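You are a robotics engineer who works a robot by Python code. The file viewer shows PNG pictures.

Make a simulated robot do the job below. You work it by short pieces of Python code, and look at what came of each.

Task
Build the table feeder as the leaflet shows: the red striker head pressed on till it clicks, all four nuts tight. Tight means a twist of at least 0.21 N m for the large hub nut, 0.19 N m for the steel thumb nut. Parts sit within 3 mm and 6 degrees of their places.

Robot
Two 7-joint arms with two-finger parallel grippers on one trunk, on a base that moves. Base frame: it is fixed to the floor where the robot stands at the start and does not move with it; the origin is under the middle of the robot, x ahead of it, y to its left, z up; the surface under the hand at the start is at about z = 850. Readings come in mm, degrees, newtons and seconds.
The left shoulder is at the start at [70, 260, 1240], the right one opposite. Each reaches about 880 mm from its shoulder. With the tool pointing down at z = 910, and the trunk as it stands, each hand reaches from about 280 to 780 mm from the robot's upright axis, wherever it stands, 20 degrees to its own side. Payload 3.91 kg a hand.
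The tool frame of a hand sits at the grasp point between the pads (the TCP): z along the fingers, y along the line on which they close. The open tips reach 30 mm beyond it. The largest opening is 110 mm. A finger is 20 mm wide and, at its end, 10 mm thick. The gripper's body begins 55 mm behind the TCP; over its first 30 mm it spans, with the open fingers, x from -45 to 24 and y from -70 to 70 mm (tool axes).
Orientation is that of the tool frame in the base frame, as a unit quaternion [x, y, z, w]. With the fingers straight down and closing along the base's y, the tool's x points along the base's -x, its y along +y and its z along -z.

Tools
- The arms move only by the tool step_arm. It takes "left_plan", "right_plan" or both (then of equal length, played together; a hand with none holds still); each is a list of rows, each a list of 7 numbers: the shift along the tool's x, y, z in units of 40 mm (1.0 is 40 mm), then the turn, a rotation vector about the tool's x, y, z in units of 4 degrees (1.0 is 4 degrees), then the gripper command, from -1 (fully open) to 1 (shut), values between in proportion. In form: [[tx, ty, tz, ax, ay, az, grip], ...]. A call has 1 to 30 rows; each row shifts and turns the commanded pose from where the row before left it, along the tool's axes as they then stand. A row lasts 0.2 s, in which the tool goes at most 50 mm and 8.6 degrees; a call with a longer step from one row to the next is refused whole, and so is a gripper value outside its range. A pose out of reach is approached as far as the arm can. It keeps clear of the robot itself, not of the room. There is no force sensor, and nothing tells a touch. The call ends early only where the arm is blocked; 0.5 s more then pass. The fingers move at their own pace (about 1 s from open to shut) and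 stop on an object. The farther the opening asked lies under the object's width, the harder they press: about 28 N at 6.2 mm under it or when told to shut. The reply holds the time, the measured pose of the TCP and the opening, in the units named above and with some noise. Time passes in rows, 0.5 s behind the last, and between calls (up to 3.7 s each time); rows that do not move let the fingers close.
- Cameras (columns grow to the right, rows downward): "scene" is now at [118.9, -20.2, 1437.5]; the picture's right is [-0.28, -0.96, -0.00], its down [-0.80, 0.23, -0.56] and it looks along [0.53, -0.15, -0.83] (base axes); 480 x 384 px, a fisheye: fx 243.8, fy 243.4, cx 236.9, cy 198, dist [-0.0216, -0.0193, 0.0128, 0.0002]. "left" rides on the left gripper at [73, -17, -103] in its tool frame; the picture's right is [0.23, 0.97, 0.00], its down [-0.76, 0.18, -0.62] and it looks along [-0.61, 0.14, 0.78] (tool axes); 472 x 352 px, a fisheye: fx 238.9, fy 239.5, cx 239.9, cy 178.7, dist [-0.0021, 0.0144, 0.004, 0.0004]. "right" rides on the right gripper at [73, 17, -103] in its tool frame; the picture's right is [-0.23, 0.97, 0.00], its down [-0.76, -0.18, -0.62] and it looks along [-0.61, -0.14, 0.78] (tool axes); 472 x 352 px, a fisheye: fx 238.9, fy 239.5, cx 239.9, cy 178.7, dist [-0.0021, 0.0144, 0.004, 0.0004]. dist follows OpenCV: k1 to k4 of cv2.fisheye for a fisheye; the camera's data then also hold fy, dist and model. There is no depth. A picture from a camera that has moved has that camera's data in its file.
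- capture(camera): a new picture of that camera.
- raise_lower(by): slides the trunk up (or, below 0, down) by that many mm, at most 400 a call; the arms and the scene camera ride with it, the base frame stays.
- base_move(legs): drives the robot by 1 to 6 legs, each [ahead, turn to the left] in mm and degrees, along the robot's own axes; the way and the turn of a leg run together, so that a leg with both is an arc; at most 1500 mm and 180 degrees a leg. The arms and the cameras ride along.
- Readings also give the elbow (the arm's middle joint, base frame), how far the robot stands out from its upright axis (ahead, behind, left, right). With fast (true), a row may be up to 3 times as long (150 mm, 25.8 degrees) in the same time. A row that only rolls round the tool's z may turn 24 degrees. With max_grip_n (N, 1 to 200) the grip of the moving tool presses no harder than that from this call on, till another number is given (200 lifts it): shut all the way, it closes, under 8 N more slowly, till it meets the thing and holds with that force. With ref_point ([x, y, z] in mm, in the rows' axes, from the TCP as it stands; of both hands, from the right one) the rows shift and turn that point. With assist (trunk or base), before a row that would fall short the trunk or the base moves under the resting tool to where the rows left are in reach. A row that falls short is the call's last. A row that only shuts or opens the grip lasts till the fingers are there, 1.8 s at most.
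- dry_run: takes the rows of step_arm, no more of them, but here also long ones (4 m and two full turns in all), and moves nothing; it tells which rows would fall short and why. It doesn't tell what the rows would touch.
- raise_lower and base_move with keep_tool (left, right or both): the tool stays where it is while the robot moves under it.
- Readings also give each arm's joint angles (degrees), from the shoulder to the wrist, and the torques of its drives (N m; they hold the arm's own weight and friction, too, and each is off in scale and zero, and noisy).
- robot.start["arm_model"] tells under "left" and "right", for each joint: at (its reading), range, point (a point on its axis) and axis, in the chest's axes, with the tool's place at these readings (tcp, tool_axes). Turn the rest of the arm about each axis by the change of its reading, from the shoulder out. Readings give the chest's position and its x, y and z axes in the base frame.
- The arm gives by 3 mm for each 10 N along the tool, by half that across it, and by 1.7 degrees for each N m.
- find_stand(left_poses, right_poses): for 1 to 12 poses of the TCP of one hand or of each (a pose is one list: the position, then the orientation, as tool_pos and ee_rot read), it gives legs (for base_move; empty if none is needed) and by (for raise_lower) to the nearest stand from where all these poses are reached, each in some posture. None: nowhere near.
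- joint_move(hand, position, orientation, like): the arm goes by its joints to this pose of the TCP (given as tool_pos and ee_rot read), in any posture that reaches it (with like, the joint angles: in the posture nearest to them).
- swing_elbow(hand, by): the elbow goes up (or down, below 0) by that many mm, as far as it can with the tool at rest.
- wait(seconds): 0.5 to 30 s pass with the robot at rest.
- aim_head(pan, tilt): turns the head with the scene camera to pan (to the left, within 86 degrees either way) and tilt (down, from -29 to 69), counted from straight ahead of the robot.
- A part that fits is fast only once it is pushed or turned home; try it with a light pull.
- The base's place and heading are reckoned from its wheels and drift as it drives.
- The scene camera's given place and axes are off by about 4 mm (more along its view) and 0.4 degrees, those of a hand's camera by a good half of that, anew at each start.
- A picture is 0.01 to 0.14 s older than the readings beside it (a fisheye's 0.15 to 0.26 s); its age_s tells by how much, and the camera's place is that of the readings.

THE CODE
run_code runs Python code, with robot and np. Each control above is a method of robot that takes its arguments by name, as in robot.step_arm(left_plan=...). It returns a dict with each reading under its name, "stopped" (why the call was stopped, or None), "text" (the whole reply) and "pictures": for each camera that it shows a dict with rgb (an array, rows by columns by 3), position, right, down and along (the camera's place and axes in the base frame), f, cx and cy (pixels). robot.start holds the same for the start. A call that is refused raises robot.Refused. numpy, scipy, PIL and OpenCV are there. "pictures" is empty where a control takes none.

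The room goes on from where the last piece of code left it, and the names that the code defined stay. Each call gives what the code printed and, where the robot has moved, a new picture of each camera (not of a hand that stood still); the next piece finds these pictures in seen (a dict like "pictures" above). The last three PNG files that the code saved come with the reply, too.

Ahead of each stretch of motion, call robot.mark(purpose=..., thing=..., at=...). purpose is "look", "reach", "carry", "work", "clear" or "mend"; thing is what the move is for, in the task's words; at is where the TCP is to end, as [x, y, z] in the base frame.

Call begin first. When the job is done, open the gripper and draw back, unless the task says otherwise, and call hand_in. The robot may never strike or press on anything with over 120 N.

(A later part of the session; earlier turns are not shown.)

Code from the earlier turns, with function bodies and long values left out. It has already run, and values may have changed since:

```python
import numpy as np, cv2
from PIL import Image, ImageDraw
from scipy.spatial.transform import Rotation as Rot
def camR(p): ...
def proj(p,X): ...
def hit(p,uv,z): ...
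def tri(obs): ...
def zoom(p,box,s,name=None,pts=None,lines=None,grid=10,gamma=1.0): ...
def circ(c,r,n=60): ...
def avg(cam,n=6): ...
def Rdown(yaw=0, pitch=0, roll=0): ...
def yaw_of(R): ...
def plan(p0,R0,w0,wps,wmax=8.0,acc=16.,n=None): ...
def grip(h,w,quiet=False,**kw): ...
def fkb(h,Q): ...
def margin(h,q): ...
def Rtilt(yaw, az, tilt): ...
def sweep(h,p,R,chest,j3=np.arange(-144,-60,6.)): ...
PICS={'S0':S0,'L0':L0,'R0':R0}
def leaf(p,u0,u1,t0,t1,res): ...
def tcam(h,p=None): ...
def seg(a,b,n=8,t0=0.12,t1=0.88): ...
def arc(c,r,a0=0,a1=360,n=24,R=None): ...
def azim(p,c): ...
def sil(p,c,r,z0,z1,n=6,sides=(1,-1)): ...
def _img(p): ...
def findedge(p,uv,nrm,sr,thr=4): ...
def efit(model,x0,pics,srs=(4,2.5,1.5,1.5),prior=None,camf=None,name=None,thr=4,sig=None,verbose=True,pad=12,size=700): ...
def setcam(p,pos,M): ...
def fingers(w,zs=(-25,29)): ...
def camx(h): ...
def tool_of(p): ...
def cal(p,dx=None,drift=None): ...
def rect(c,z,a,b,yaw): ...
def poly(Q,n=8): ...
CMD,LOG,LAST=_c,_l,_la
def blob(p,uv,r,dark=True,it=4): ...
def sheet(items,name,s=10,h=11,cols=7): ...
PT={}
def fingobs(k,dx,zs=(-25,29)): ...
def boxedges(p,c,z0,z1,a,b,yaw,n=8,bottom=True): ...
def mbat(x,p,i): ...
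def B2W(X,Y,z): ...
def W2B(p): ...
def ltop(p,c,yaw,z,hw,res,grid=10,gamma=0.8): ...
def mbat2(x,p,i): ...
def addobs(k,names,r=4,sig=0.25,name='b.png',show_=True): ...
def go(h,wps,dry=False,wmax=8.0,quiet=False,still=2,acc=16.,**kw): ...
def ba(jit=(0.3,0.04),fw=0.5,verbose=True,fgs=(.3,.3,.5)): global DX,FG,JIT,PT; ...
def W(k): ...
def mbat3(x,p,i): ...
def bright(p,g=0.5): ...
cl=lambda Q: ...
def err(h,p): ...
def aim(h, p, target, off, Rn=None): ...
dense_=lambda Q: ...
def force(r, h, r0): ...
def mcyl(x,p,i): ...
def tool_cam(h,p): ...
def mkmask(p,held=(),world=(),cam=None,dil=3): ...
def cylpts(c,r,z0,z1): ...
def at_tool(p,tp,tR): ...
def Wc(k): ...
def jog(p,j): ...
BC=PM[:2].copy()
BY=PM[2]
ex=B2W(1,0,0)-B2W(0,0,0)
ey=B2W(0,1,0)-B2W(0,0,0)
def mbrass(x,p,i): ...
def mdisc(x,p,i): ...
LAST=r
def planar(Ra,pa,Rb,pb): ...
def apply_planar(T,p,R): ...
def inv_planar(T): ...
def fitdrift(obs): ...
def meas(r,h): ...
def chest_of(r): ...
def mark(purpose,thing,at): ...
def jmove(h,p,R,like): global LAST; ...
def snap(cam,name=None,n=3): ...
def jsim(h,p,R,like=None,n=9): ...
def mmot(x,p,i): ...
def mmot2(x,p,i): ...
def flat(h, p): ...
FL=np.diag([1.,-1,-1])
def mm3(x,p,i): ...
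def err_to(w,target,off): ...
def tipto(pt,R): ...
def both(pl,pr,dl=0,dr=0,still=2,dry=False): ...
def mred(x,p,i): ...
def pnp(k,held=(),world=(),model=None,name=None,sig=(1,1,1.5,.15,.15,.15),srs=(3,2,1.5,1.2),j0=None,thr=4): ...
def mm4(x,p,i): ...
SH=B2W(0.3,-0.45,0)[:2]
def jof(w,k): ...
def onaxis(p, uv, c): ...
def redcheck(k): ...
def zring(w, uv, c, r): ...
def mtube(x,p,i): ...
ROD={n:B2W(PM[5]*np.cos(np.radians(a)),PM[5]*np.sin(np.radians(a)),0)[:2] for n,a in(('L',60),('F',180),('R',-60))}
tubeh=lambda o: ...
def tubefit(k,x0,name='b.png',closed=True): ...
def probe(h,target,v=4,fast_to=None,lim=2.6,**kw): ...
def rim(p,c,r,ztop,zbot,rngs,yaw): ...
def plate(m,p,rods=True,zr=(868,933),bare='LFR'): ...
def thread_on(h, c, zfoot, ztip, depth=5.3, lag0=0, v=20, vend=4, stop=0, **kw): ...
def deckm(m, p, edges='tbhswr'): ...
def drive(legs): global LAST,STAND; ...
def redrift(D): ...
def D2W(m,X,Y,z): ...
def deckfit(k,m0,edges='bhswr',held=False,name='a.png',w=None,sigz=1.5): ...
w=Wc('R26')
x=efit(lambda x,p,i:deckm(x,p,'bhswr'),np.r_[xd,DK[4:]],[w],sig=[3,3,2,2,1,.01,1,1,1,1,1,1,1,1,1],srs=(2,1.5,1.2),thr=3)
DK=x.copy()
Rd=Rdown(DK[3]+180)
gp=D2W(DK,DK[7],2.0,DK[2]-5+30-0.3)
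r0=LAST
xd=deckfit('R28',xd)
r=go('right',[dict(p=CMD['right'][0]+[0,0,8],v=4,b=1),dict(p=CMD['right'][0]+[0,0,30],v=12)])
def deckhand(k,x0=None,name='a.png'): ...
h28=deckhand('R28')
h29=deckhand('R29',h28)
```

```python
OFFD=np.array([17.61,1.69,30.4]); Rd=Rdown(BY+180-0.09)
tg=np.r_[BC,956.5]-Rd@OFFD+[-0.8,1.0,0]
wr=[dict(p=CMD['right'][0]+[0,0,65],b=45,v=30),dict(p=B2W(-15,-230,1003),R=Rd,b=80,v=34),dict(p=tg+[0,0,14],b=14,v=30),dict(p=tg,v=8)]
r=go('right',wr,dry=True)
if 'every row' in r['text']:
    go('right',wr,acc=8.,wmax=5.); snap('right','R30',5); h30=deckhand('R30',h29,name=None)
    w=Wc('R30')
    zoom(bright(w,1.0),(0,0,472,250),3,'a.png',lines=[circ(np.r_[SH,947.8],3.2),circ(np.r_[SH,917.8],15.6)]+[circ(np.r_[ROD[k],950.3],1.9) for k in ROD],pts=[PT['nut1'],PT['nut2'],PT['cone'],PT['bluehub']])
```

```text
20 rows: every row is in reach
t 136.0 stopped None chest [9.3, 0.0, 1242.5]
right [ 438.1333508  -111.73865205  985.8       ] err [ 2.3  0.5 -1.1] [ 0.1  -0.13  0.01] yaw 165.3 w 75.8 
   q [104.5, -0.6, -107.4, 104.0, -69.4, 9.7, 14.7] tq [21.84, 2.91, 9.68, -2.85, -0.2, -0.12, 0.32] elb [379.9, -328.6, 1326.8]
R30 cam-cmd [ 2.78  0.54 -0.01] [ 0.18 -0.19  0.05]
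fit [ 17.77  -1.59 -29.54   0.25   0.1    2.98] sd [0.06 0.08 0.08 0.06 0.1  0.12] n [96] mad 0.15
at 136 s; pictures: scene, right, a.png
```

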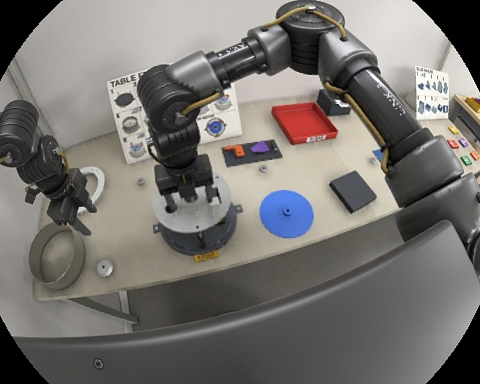

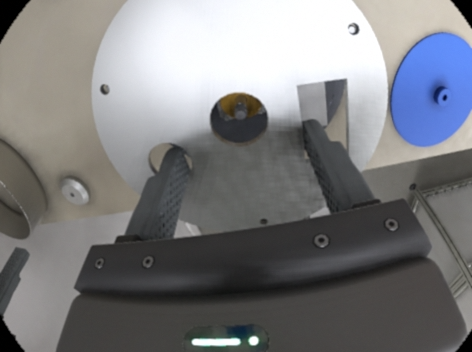

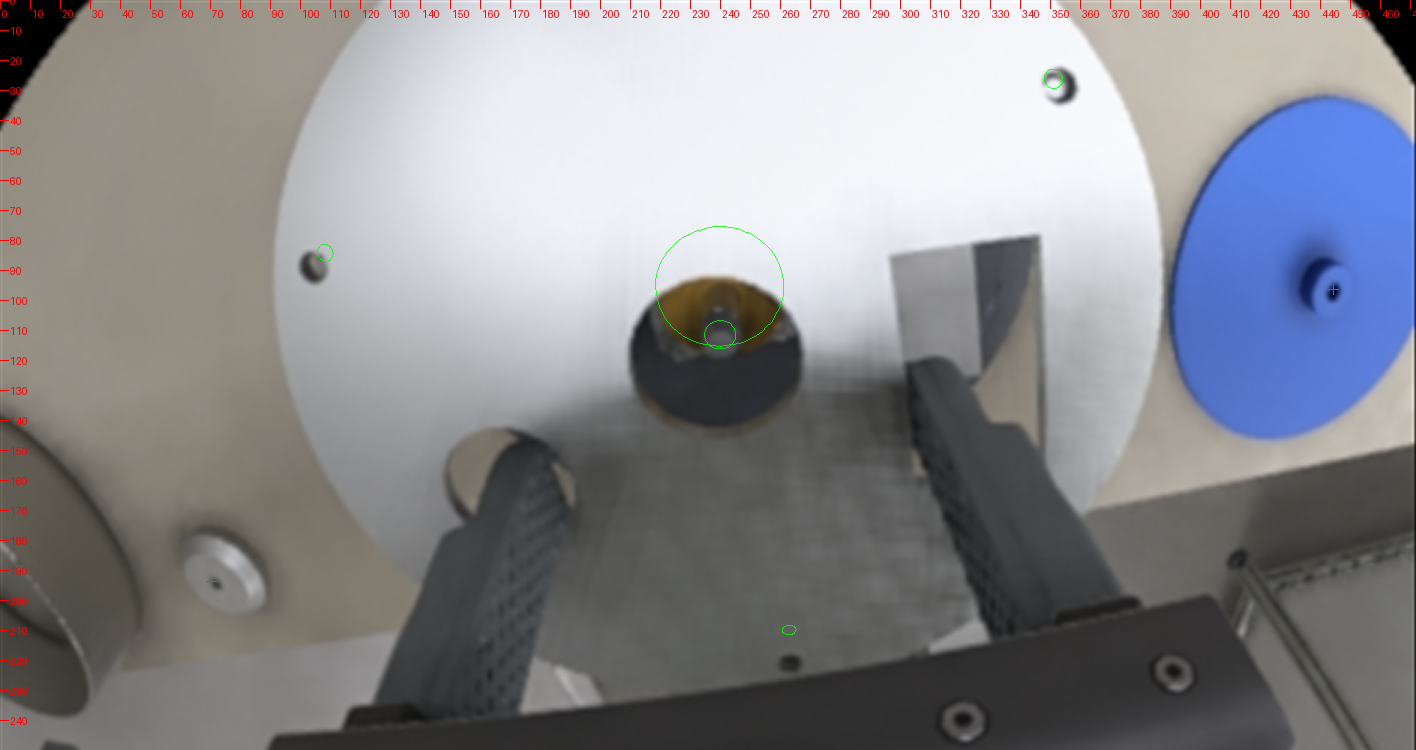

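```python
snap('right','R31',5); h31=deckhand('R31',h30,name=None)
def deckpose(w,h):
    tp,tR=w['tool']; M=Rot.from_euler('xyz',[h[4],h[5],h[3]],degrees=True).as_matrix()
    return lambda X,Y,z=0: tp+tR@FL@(h[:3]+M@[X,Y,z])
HOLE={n:(85.5*np.cos(np.radians(a)),85.5*np.sin(np.radians(a))) for n,a in(('L',60),('F',180),('R',-60))}
w=Wc('R31'); m=np.zeros((352,472),np.uint8); cv2.fillConvexPoly(m,np.round(proj(w,[deckpose(w,h31)(*q[:2],-2) for q in circ([0,0,0],14.5)])).astype(np.int32),255); m[20:160,392:472]=255; m[170:215,50:100]=255; w['mask']=m
BLUE=efit(lambda x,p,i:rim(p,x,x[3],x[2],849.6,((0,360,50),),0),np.r_[PT['bluehub'][:2],853,79],[W('R0'),W('R1'),W('S0'),Wc('R26'),Wc('R29')],sig=[3,3,2,3],srs=(3,2,1.5,1.2))
def mod(p):
    az=azim(p,SH); return [arc(np.r_[SH,917.8],15.6,az+130,az+230,12),arc(np.r_[SH,947.3],3.6,az+110,az+250,8)]+sil(p,SH,3.7,922,940,5)+rim(p,BLUE,BLUE[3],BLUE[2],849.6,((0,360,30),),0)+[arc(PT['bluehub'],4,0,360,8),arc(PT['cone'],4,0,360,6)]
j=efit(lambda x,p,i:mod(p),[1.2,-.3,0,0,0,0],[w],camf=lambda x,p,i:jog(p,x),sig=[2,2,1,.15,.15,.15],srs=(2,1.5,1.2),thr=2.5,name='a.png',size=1000)
w=jog(w,j); dp=deckpose(w,h31)
for n in HOLE: q=dp(*HOLE[n],-4.4); print(n,'hole-rod',(W2B(q)-W2B(ROD[n])).round(2),'z',q[2].round(1))
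Image.fromarray(np.hstack([zoom(bright(w,.8),b,16,lines=[circ(np.r_[ROD[k],950.3],1.9) for k in ROD],grid=0) for b in((92,75,120,103),(339,14,367,42),(226,95,254,123))])).save('b.png')
```

```text
R31 cam-cmd [ 2.78  0.54 -0.01] [ 0.18 -0.19  0.05]
fit [ 17.77  -1.59 -29.54   0.25   0.1    2.98] sd [0.06 0.08 0.08 0.06 0.1  0.12] n [96] mad 0.14
fit [ 342.78 -343.53  851.73   77.74] sd [0.14 0.13 0.44 0.13] n [41, 50, 50, 11, 14] mad 0.10
fit [ 1.71 -0.94  0.38  0.13 -0.05 -0.25] sd [0.17 0.14 0.3  0.06 0.11 0.06] n [59] mad 0.19
L hole-rod [0.82 0.29] z 951.4
F hole-rod [0.97 0.52] z 957.8
R hole-rod [0.59 0.4 ] z 950.8
at 136 s; pictures: a.png, b.png
```

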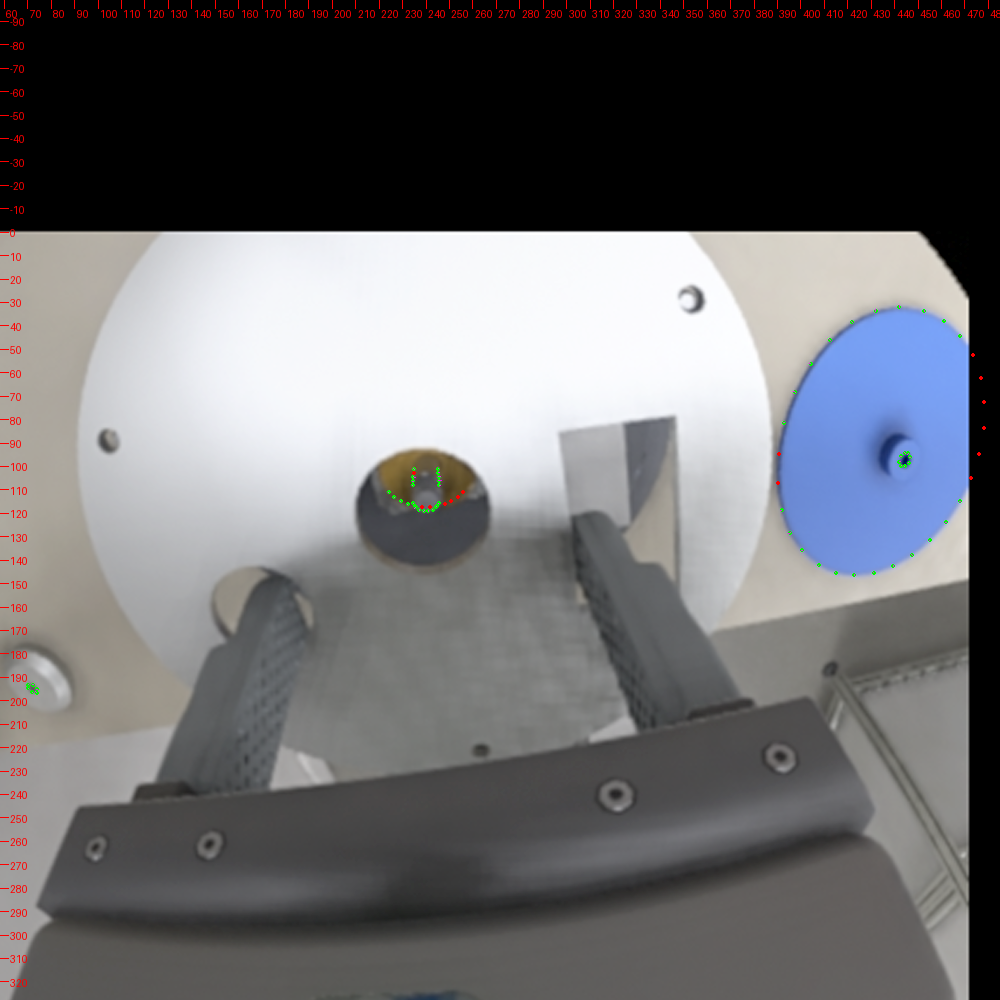

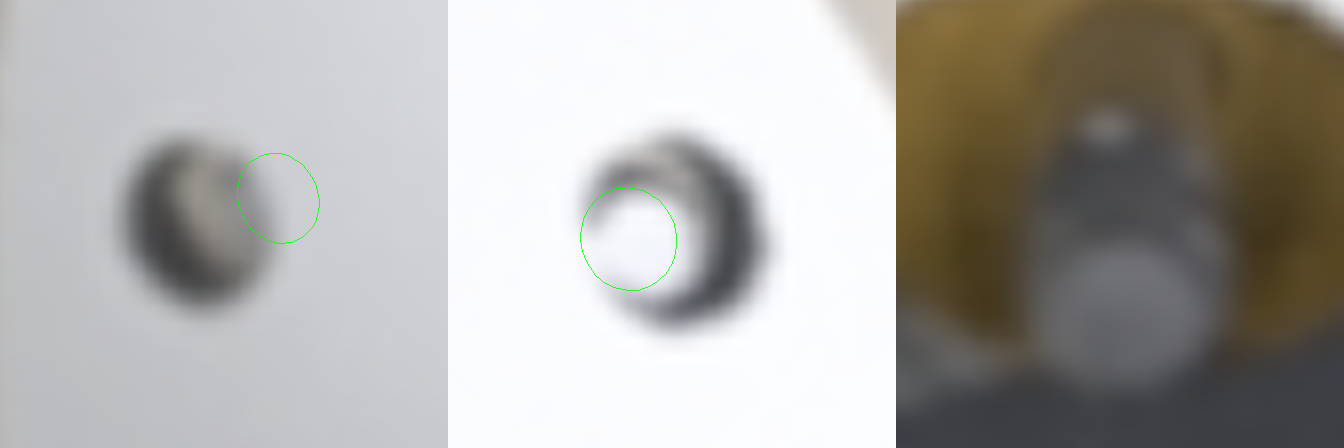

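```python
r0=LAST; c=CMD['right'][0]-0.9*ex-0.4*ey
r=go('right',[dict(p=c+[0,0,-0.3],v=2,b=0.2),dict(p=c+[0,0,-14],v=3.5)]); print(force(r,'right',r0))
snap('right','R32',4); h32=deckhand('R32',h31,name='a.png')
w=jog(Wc('R32'),j); dp=deckpose(w,h32)
for n in HOLE: q=dp(*HOLE[n],-4.4); print(n,'hole-rod',(W2B(q)-W2B(ROD[n])).round(2),'z',q[2].round(1))
```

```text
t 137.5 stopped None chest [9.4, 0.0, 1242.5]
right [ 437.53644528 -113.33980906  973.1       ] err [ 2.7 -1.   0.2] [ 0.1  -0.13  0.12] yaw 165.4 w 75.8 
   q [102.9, -0.7, -108.4, 103.7, -68.9, 8.1, 14.4] tq [21.85, 1.96, 9.26, -3.06, -0.28, -0.02, 0.34] elb [380.8, -329.1, 1316.8]
[-0.2 -0.7  1. ]
R32 cam-cmd [ 2.86  0.14 -0.54] [ 0.26 -0.17  0.14]
fit [ 17.78  -1.6  -29.53   0.18   0.13   3.  ] sd [0.06 0.07 0.08 0.06 0.1  0.13] n [90] mad 0.13
L hole-rod [ 0.03 -0.18] z 937.5
F hole-rod [0.09 0.22] z 943.8
R hole-rod [-0.4  -0.06] z 936.8
at 138 s; pictures: scene, right, a.png
```

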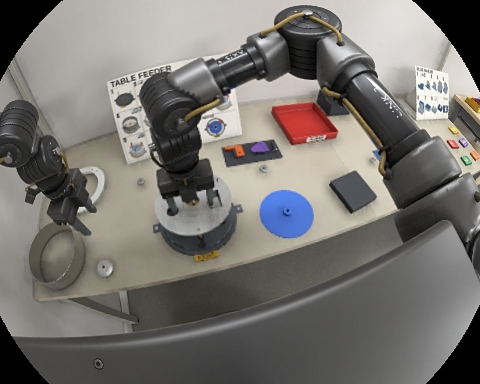

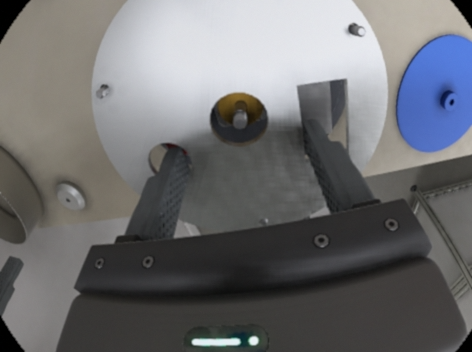

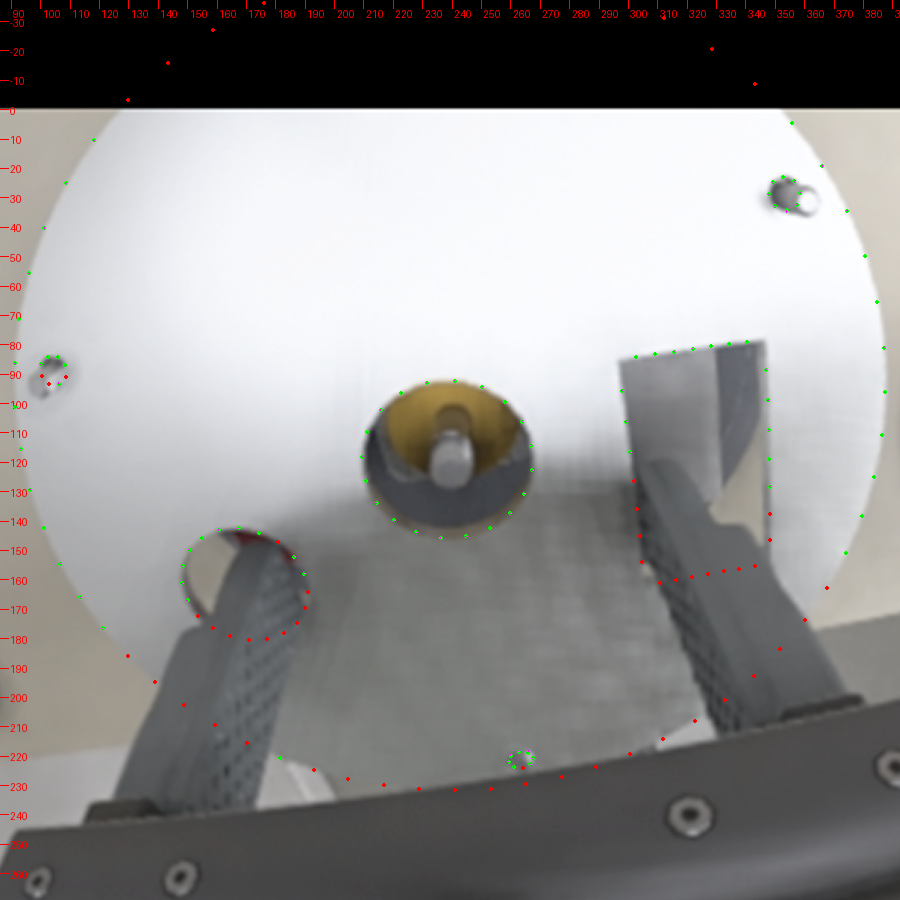

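```python
r0=LAST; c=CMD['right'][0]
r=go('right',[dict(p=c+[0,0,-19],v=8,b=1),dict(p=c+[0,0,-26.8],v=3)],still=1); print(force(r,'right',r0))
snap('right','R33',3); h33=deckhand('R33',h32+[0,0,1,0,0,-1.5],name='a.png')
dp=deckpose(jog(Wc('R33'),j),h33)
for n in HOLE: q=dp(*HOLE[n],-4.4); print(n,'hole-rod',(W2B(q)-W2B(ROD[n])).round(2),'z',q[2].round(1))
```

```text
t 139.0 stopped None chest [9.5, 0.3, 1241.6]
right [ 436.93296638 -111.54097244  947.6       ] err [2.1 0.8 1.5] [-0.19 -0.55  0.12] yaw 165.4 w 76.4 
   q [100.2, -1.5, -110.2, 102.5, -68.1, 5.1, 13.8] tq [19.75, 1.61, 7.98, -3.01, -0.24, -0.17, 0.35] elb [384.9, -324.6, 1297.5]
[-0.6 -0.4  6. ]
R33 cam-cmd [2.76 0.58 1.56] [-0.23 -0.52  0.04]
fit [ 17.74  -1.63 -29.41   0.21   0.13   2.58] sd [0.06 0.07 0.08 0.06 0.1  0.13] n [88] mad 0.09
L hole-rod [-0.01 -0.19] z 911.1
F hole-rod [0.05 0.13] z 916.5
R hole-rod [-0.34 -0.07] z 910.4
at 139 s; pictures: scene, right, a.png
```

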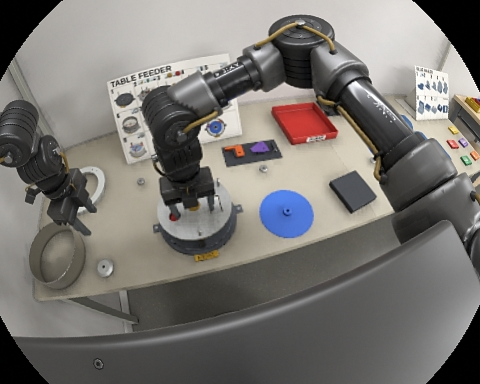

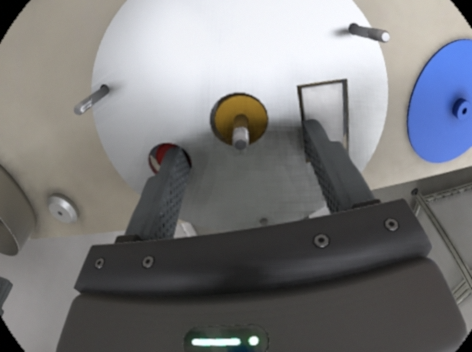

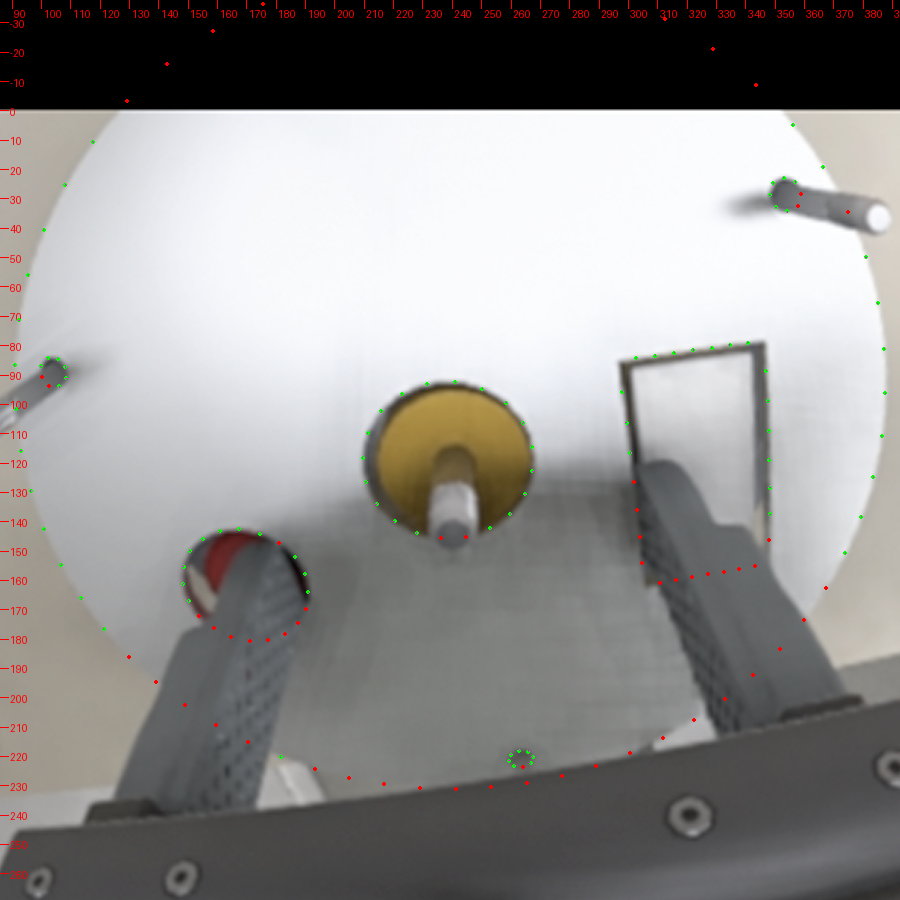

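```python
mark('clear','deck plate',CMD['right'][0]+[0,0,60]); r=grip('right',85)
snap('right','R34',3); h34=deckhand('R34',h33+[0,0,-1.5,0,0,-2.5],name='a.png')
dp=deckpose(jog(Wc('R34'),j),h34)
for n in HOLE: q=dp(*HOLE[n],0); print(n,'hole-rod',(W2B(q)-W2B(ROD[n])).round(2),'top z',q[2].round(1))
def mshell(x,p,i):
    az=azim(p,x); return [arc([x[0],x[1],x[3]],x[2],az+100,az+260,24),arc([x[0],x[1],849.5],x[2],az-65,az+65,20),arc([x[0],x[1],x[3]],x[2]-1,az-55,az+55,14)]
xsh=efit(mshell,[545,335,99,915],[W('L0'),W('L1'),W('S0'),W('S1')],srs=(6,4,3,2,1.5),sig=[20,20,5,15],name='b.png',size=380,thr=3); print(W2B(xsh))
```

```text
t 139.9 stopped None chest [9.7, 0.7, 1241.6]
right [ 437.72948486 -109.73942912  948.8       ] err [2.9 2.6 2.7] [-0.26 -0.2  -0.12] yaw 165.2 w 84.5 
   q [100.3, -1.7, -110.1, 102.1, -68.2, 5.7, 13.9] tq [18.54, 2.08, 5.75, -1.23, -1.16, 0.4, 0.44] elb [385.3, -323.7, 1298.5]
R34 cam-cmd [2.98 3.06 0.63] [-0.19 -0.31 -0.14]
fit [ 17.39  -4.01 -30.08   0.51  -0.03   0.19] sd [0.06 0.08 0.09 0.07 0.11 0.16] n [96] mad 0.16
L hole-rod [-0.53 -2.35] top z 916.4
F hole-rod [-0.21 -2.69] top z 916.7
R hole-rod [-0.08 -2.24] top z 916.1
fit [538.69 327.24 100.36 907.33] sd [0.25 0.29 0.2  0.41] n [58, 58, 58, 58] mad 0.17
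[-30.09212515 453.65241608]
at 140 s; pictures: scene, right, a.png, b.png
```

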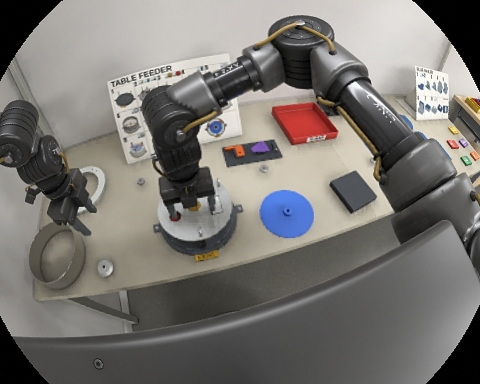

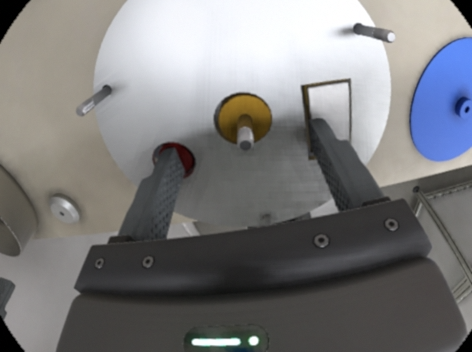

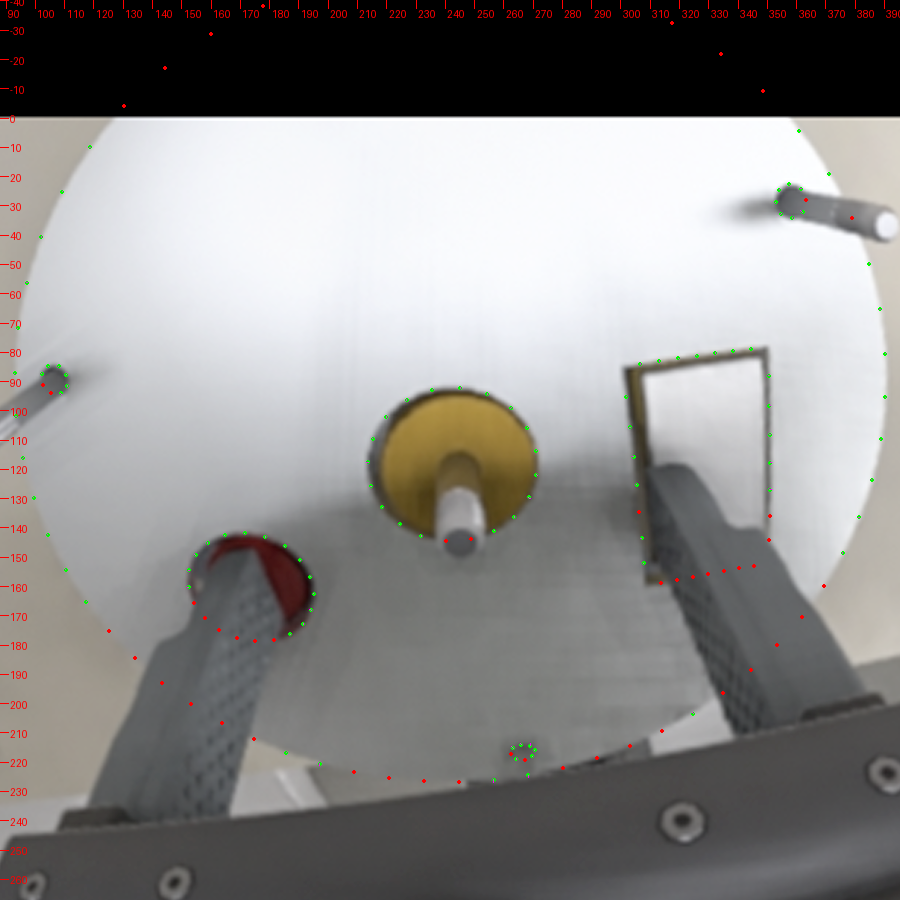

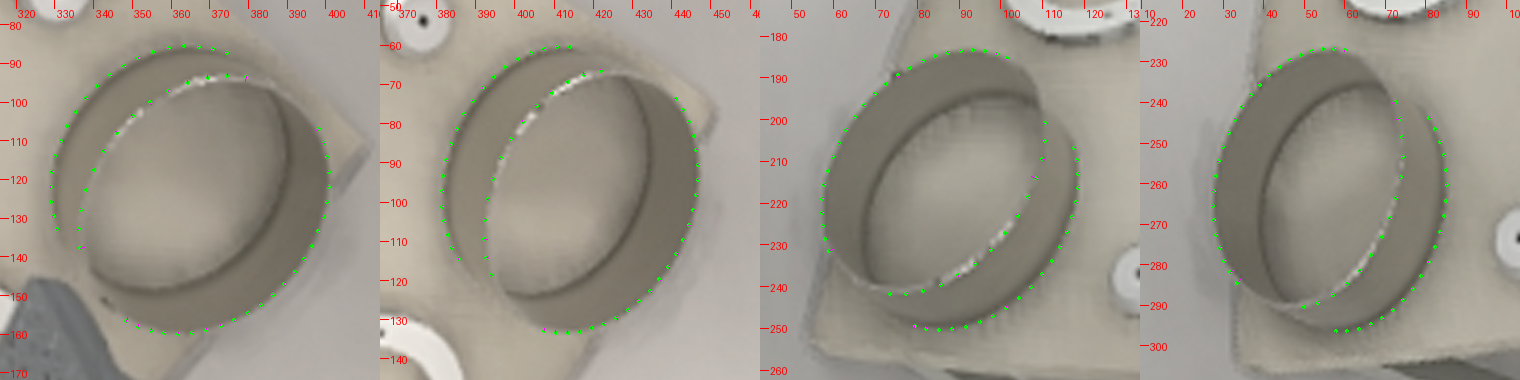

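```python
Rb_=Rdown(BY+180); bp=np.r_[PT['bluehub'][:2],884.3]
wr=[dict(p=CMD['right'][0]+[0,0,22],v=14,b=2),dict(p=CMD['right'][0]+[0,0,58],b=25),dict(p=bp+[0,0,85],w=46,R=Rb_,b=50),dict(p=bp+[0,0,45])]
az=np.radians(BY+330); shp=np.r_[xsh[:2]+98.9*np.array([np.cos(az),np.sin(az)]),907.3-14+30]; Rsh=Rdown(BY+240)
wl=[dict(p=shp+[0,0,70],R=Rsh,w=36,b=40),dict(p=shp+[0,0,30],v=20)]
pl=plan(*CMD['left'],wl); pr=plan(*CMD['right'],wr); print(len(pl),len(pr))
r=both(pl,pr,dl=3,dry=True)
if 'every row' in r['text']:
    mark('reach','grey shell',shp); r=both(pl,pr,dl=3)
    snap('right','R35',4); snap('left','L26',5); s5=snap('scene','S5',4)
    zoom(s5,(150,170,250,265),10,'b.png')
    w=Wc('L26'); zoom(bright(w,.8),(0,0,472,260),3,'a.png',lines=[circ(np.r_[xsh[:2],907.3],100.4,120)])
```

```text
8 11
11 rows: every row is in reach
t 142.7 stopped None chest [9.3, -0.6, 1236.4]
left [608.71769275 258.59183857 952.6       ] err [-0.4  0.8 -0.7] [ 0.11  0.04 -0.08] yaw -134.7 w 35.9 
   q [108.9, 47.1, -127.1, 98.5, -65.7, 9.3, 18.6] tq [17.4, -4.34, 7.28, -1.12, -0.11, -0.09, -0.09] elb [463.5, 420.4, 1308.5]
right [ 344.8836088  -344.71937145  928.3       ] err [ 2. -1. -1.] [-0.13 -0.1  -0.32] yaw 165.1 w 45.9 
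   q [101.3, 36.5, -117.8, 128.2, -67.9, -5.6, -0.8] tq [18.54, -0.54, 7.78, -0.85, -0.31, -0.02, 0.43] elb [267.9, -546.3, 1283.8]
R35 cam-cmd [ 1.24 -0.42 -1.05] [-0.09 -0.09 -0.29]
L26 cam-cmd [-0.58 -0.42 -0.59] [ 0.13  0.09 -0.05]
at 143 s; pictures: scene, right, left, b.png, a.png
```

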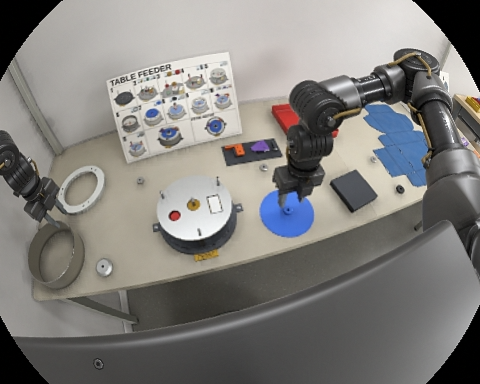

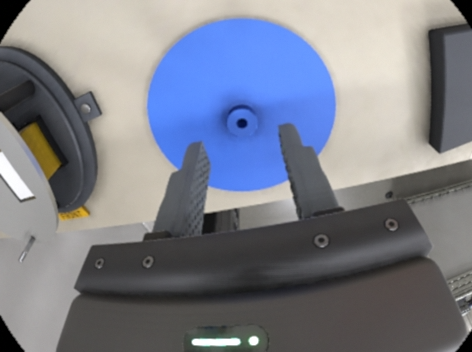

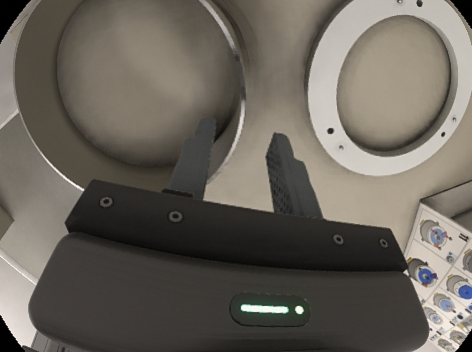

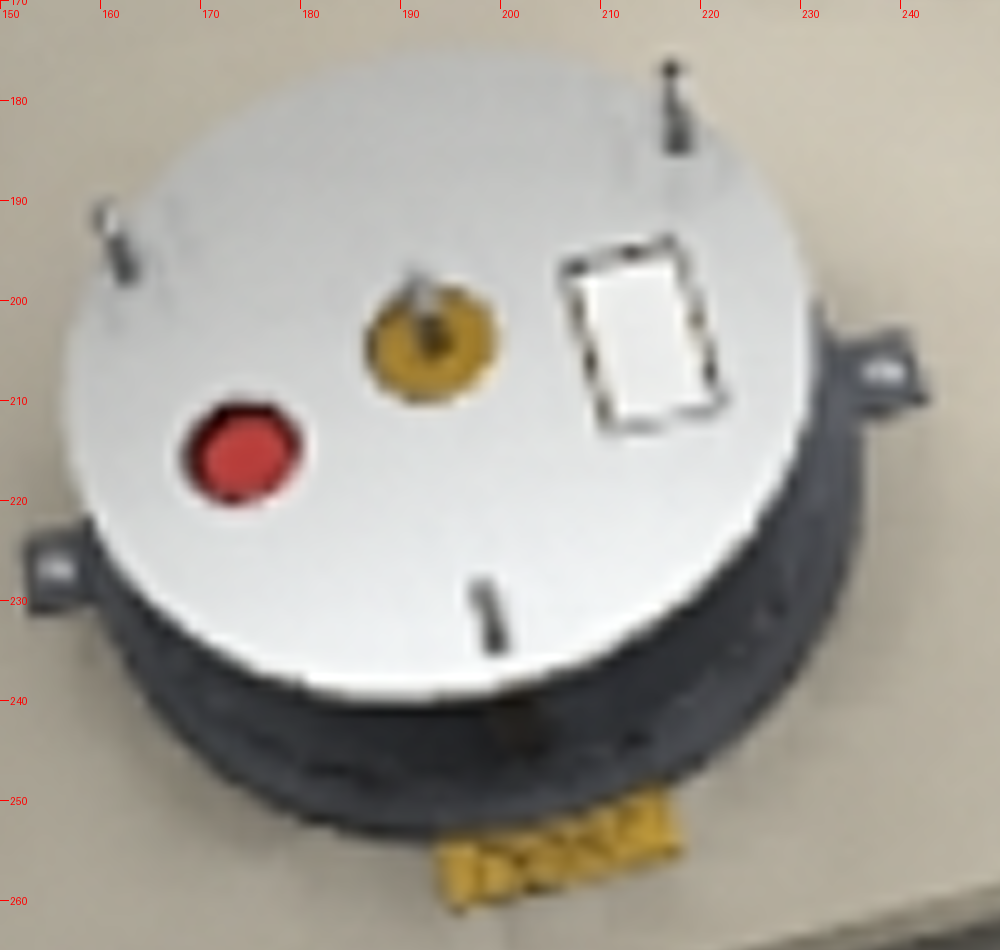

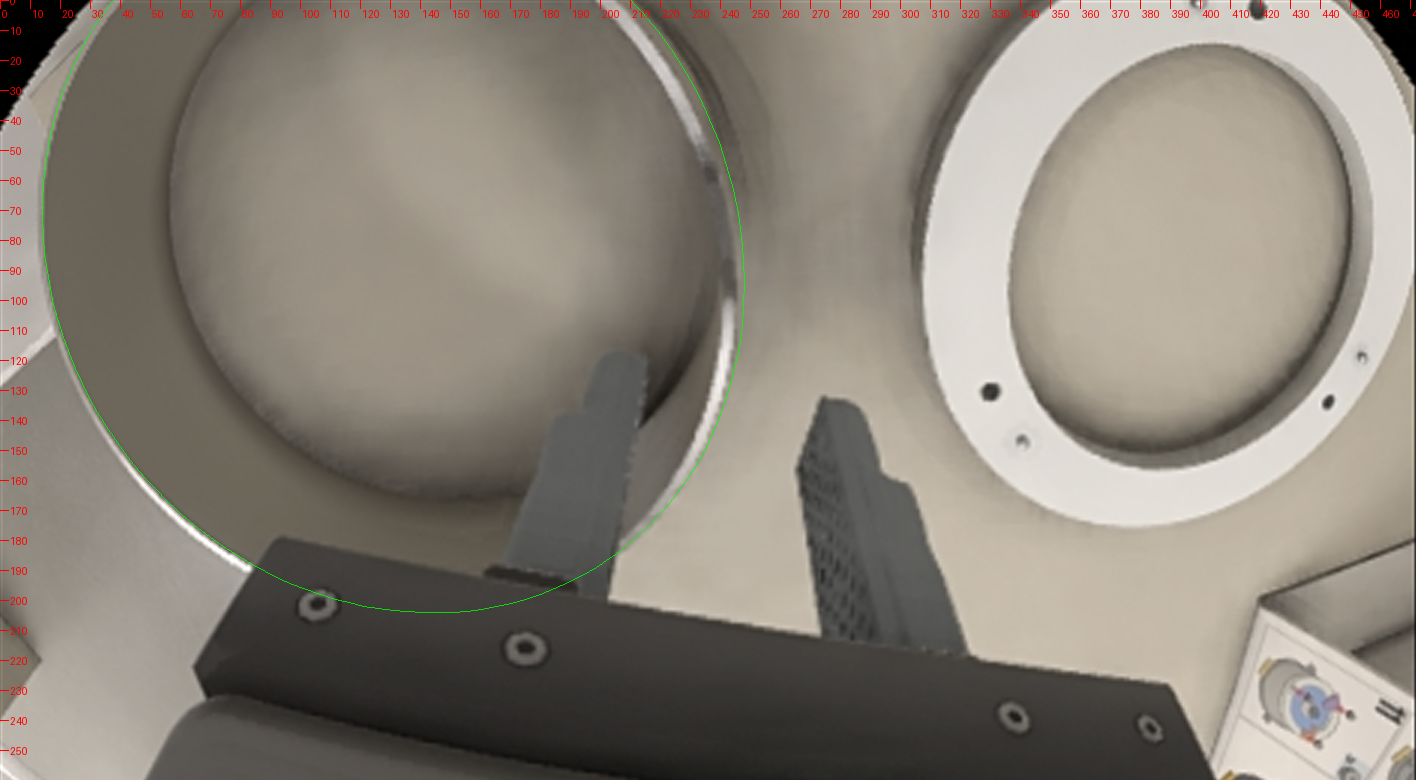

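```python
w=Wc('L26'); w['mask']=mkmask(w,dil=2)
def mshell2(x,p,i):
    # cx,cy,Ro,ztop,Ri,zbot
    a=yaw_of(p['tool'][1])+90
    return [arc([x[0],x[1],x[3]],x[2],a-60,a+60,24),arc([x[0],x[1],x[3]],x[4],a-50,a+50,20),arc([x[0],x[1],x[3]],x[2],a+110,a+250,24),arc([x[0],x[1],x[3]],x[4],a+120,a+170,10),arc([x[0],x[1],x[5]],x[4],a+100,a+260,24)]
xs_=efit(mshell2,[xsh[0],xsh[1]+1,100.4,908.3,97.4,849.5],[w],srs=(3,2,1.5,1),sig=[5,5,1,3,1,.7],name='a.png',size=800,thr=3,pad=5)
def mring(x,p,i):
    # cx,cy,ztop,Ro,Ri,yaw,rhole,pin_angle
    az=azim(p,x); E=[arc([x[0],x[1],x[2]],x[3],az+70,az+290,30),arc([x[0],x[1],x[2]],x[4],az-80,az+80,20),arc([x[0],x[1],x[2]],x[3],az-50,az+50,16),arc([x[0],x[1],x[2]],x[4],az+130,az+230,14)]
    for a in(0,120,240): E.append(arc([x[0]+85.5*np.cos(np.radians(a+x[5])),x[1]+85.5*np.sin(np.radians(a+x[5])),x[2]],x[6],0,360,8))
    return E
pa,pb=hit(w,(330.3,130.5),869),hit(w,(443,134),869); pc=hit(w,(419,3),869); c=(pa+pb+pc)/3; print(c,[np.linalg.norm(q-c).round(1) for q in(pa,pb,pc)])
w24=Wc('L24'); w24['mask']=mkmask(w24,dil=2); w15=Wc('L15'); w15['mask']=mkmask(w15,dil=2)
xrg=efit(mring,[c[0],c[1],869,100,69,np.degrees(np.arctan2(*(pa-c)[1::-1])),3.2],[w,w24,w15],srs=(4,3,2,1.5,1),sig=[5,5,5,3,3,3,1],name='b.png',size=500,thr=3,pad=5); print(W2B(xrg),xrg[5]-BY)
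w=Wc('R35'); w['mask']=mkmask(w,dil=2)
def mblue(x,p,i):
    az=azim(p,x); return [arc([x[0],x[1],x[2]],x[3],0,360,50),arc([x[0],x[1],x[4]],x[6],0,360,12),arc([x[0],x[1],x[4]],x[5],az-70,az+70,10),arc([x[0],x[1],x[4]],x[5],az+110,az+250,10)]
xbl=efit(mblue,np.r_[PT['bluehub'][:2],852,77.7,863,12,4],[w],srs=(3,2,1.5,1),sig=[5,5,1,1,3,2,1],name='c.png',size=800,thr=2.5,pad=5)
```

```text
fit [539.06 328.45  99.8  908.79  97.7  849.42] sd [0.46 0.16 0.44 0.65 0.41 0.86] n [53] mad 0.18
[754.58186732 200.44515371 869.        ] [np.float64(85.1), np.float64(85.7), np.float64(84.8)]
fit [ 756.57  198.22  865.13  100.85   74.51 -177.91    3.02] sd [0.17 0.11 0.2  0.13 0.1  0.1  0.13] n [79, 56, 96] mad 0.30
[213.30664922 383.8343853 ] -163.28725425376683
fit [ 341.22 -342.7   852.14   77.76  862.16   11.84    3.94] sd [0.48 0.24 1.18 0.53 1.16 0.17 0.1 ] n [67] mad 0.08
at 143 s; pictures: a.png, b.png, c.png
```

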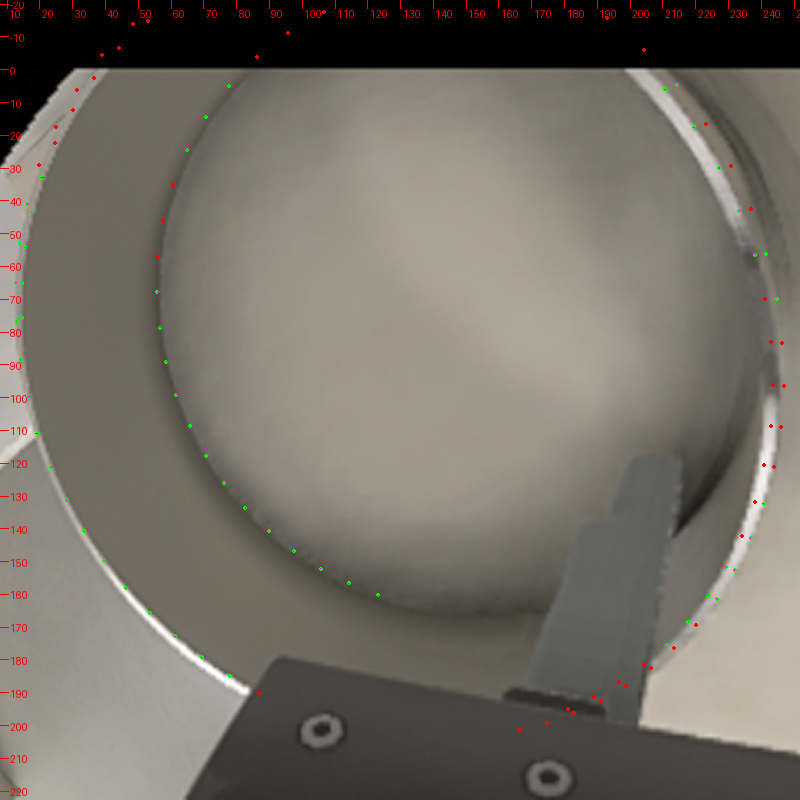

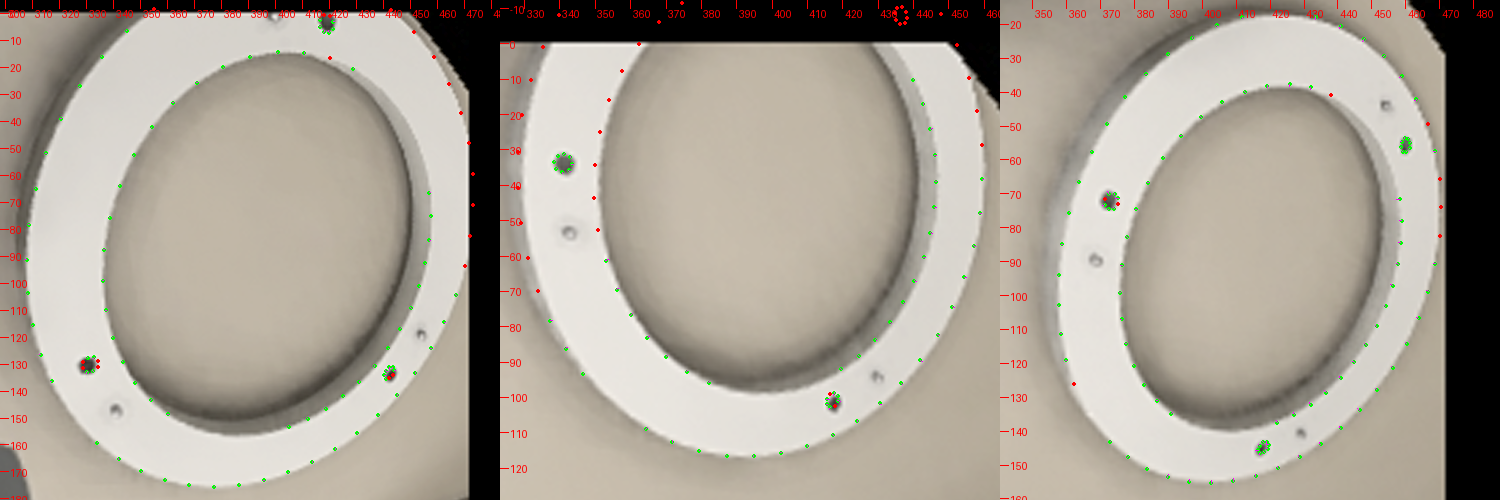

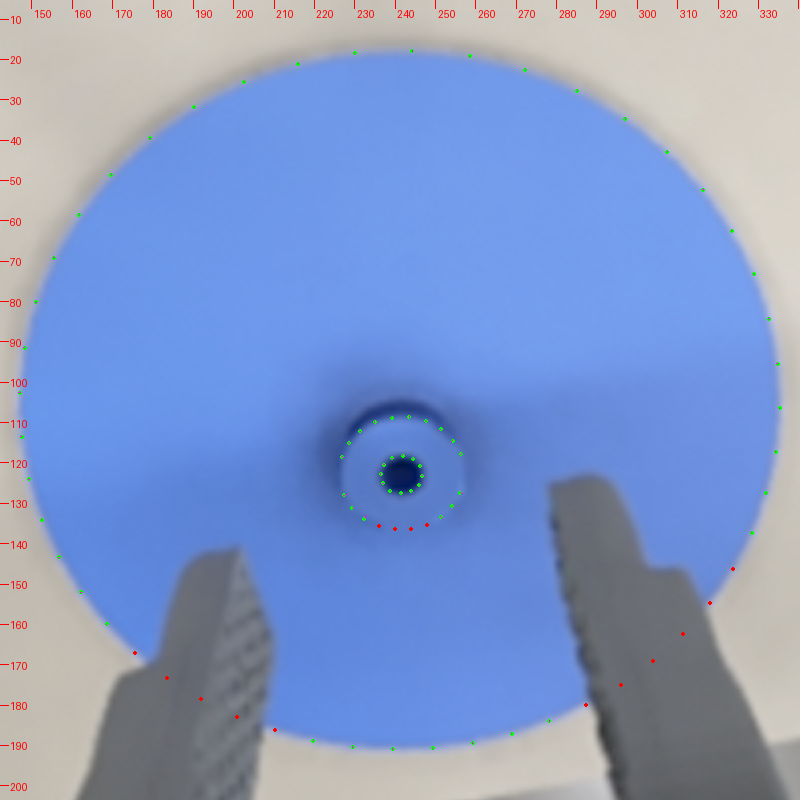

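```python
import inspect
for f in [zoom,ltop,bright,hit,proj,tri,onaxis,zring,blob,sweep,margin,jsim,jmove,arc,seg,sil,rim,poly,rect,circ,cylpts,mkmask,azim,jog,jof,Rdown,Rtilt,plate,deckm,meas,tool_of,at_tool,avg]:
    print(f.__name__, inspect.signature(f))
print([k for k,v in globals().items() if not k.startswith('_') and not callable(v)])
from PIL import Image
for c,n in (('left','L27'),('right','R36'),('scene','S6')):
    p=snap(c,n)
    Image.fromarray(np.clip(p['rgb'],0,255).astype(np.uint8)).resize((p['rgb'].shape[1]*2,p['rgb'].shape[0]*2),Image.LANCZOS).save(n+'.png')
print(LAST['text'])
```

```text
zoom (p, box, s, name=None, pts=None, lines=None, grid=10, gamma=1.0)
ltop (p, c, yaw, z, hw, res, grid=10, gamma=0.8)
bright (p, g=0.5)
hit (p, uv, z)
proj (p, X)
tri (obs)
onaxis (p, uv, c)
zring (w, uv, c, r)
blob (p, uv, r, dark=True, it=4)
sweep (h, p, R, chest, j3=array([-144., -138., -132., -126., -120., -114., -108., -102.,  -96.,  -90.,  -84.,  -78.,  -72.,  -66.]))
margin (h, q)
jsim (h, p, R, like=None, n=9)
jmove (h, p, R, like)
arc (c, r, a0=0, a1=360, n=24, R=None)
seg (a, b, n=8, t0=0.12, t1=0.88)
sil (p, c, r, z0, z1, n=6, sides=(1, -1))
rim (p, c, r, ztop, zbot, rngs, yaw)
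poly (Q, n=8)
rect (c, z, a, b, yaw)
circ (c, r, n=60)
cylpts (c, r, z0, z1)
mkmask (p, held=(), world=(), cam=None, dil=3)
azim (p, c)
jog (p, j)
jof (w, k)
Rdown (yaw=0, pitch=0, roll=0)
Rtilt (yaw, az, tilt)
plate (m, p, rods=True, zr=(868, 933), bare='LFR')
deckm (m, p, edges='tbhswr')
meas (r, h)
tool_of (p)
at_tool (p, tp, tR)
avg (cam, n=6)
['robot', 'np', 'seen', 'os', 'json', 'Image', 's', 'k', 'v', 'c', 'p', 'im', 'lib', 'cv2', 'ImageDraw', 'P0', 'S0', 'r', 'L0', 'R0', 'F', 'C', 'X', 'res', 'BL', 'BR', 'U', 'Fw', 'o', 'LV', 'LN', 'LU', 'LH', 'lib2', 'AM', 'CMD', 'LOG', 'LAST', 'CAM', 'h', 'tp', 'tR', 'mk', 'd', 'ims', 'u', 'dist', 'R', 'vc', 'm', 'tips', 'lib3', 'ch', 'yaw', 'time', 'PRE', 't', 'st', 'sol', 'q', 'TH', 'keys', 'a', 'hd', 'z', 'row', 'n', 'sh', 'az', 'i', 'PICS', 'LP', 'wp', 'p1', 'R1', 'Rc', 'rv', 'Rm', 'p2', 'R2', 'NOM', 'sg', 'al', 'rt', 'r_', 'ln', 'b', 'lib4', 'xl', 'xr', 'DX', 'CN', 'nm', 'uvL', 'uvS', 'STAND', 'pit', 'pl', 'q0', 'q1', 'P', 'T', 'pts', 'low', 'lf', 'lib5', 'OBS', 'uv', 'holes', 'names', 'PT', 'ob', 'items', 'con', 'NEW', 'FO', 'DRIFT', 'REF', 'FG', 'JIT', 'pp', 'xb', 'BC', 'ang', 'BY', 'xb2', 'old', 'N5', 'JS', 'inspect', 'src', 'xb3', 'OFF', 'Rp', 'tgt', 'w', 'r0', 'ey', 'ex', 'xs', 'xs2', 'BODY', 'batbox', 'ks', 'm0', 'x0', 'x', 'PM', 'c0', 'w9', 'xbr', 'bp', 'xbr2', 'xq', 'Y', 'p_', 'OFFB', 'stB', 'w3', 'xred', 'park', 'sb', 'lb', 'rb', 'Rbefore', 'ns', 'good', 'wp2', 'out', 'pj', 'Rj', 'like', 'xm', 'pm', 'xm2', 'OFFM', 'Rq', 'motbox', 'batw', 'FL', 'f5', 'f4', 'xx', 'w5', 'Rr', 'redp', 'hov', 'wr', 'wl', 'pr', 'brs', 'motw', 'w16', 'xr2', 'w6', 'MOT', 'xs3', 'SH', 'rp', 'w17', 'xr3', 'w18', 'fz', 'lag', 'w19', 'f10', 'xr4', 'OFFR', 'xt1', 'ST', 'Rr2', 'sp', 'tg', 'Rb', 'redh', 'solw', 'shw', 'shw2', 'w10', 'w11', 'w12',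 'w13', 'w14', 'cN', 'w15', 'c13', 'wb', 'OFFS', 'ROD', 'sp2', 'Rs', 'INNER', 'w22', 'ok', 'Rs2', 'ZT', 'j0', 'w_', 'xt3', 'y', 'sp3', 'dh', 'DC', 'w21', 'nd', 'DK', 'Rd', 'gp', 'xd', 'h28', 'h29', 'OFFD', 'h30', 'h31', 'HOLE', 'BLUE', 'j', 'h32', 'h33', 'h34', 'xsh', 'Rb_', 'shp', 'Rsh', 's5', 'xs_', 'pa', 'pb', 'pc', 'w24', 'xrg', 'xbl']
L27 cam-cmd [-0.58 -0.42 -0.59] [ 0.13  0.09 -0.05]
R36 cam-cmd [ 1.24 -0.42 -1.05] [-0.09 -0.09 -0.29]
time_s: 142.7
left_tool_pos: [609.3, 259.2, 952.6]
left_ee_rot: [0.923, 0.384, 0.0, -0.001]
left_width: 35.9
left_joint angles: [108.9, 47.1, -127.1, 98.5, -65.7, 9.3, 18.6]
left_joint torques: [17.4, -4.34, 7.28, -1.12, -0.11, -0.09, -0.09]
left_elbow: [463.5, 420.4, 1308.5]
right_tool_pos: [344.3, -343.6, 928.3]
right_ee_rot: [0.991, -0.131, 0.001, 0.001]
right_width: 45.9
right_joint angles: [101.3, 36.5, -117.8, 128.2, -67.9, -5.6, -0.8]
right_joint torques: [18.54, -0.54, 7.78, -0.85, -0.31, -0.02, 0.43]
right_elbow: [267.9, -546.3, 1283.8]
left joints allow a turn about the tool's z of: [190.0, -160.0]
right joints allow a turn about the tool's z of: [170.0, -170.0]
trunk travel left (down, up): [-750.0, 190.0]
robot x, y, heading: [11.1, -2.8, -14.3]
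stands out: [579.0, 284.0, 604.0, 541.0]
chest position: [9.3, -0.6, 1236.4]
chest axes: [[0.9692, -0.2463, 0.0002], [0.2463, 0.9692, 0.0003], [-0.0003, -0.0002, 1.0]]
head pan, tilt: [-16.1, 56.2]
at 143 s; pictures: L27.png, R36.png, S6.png
```

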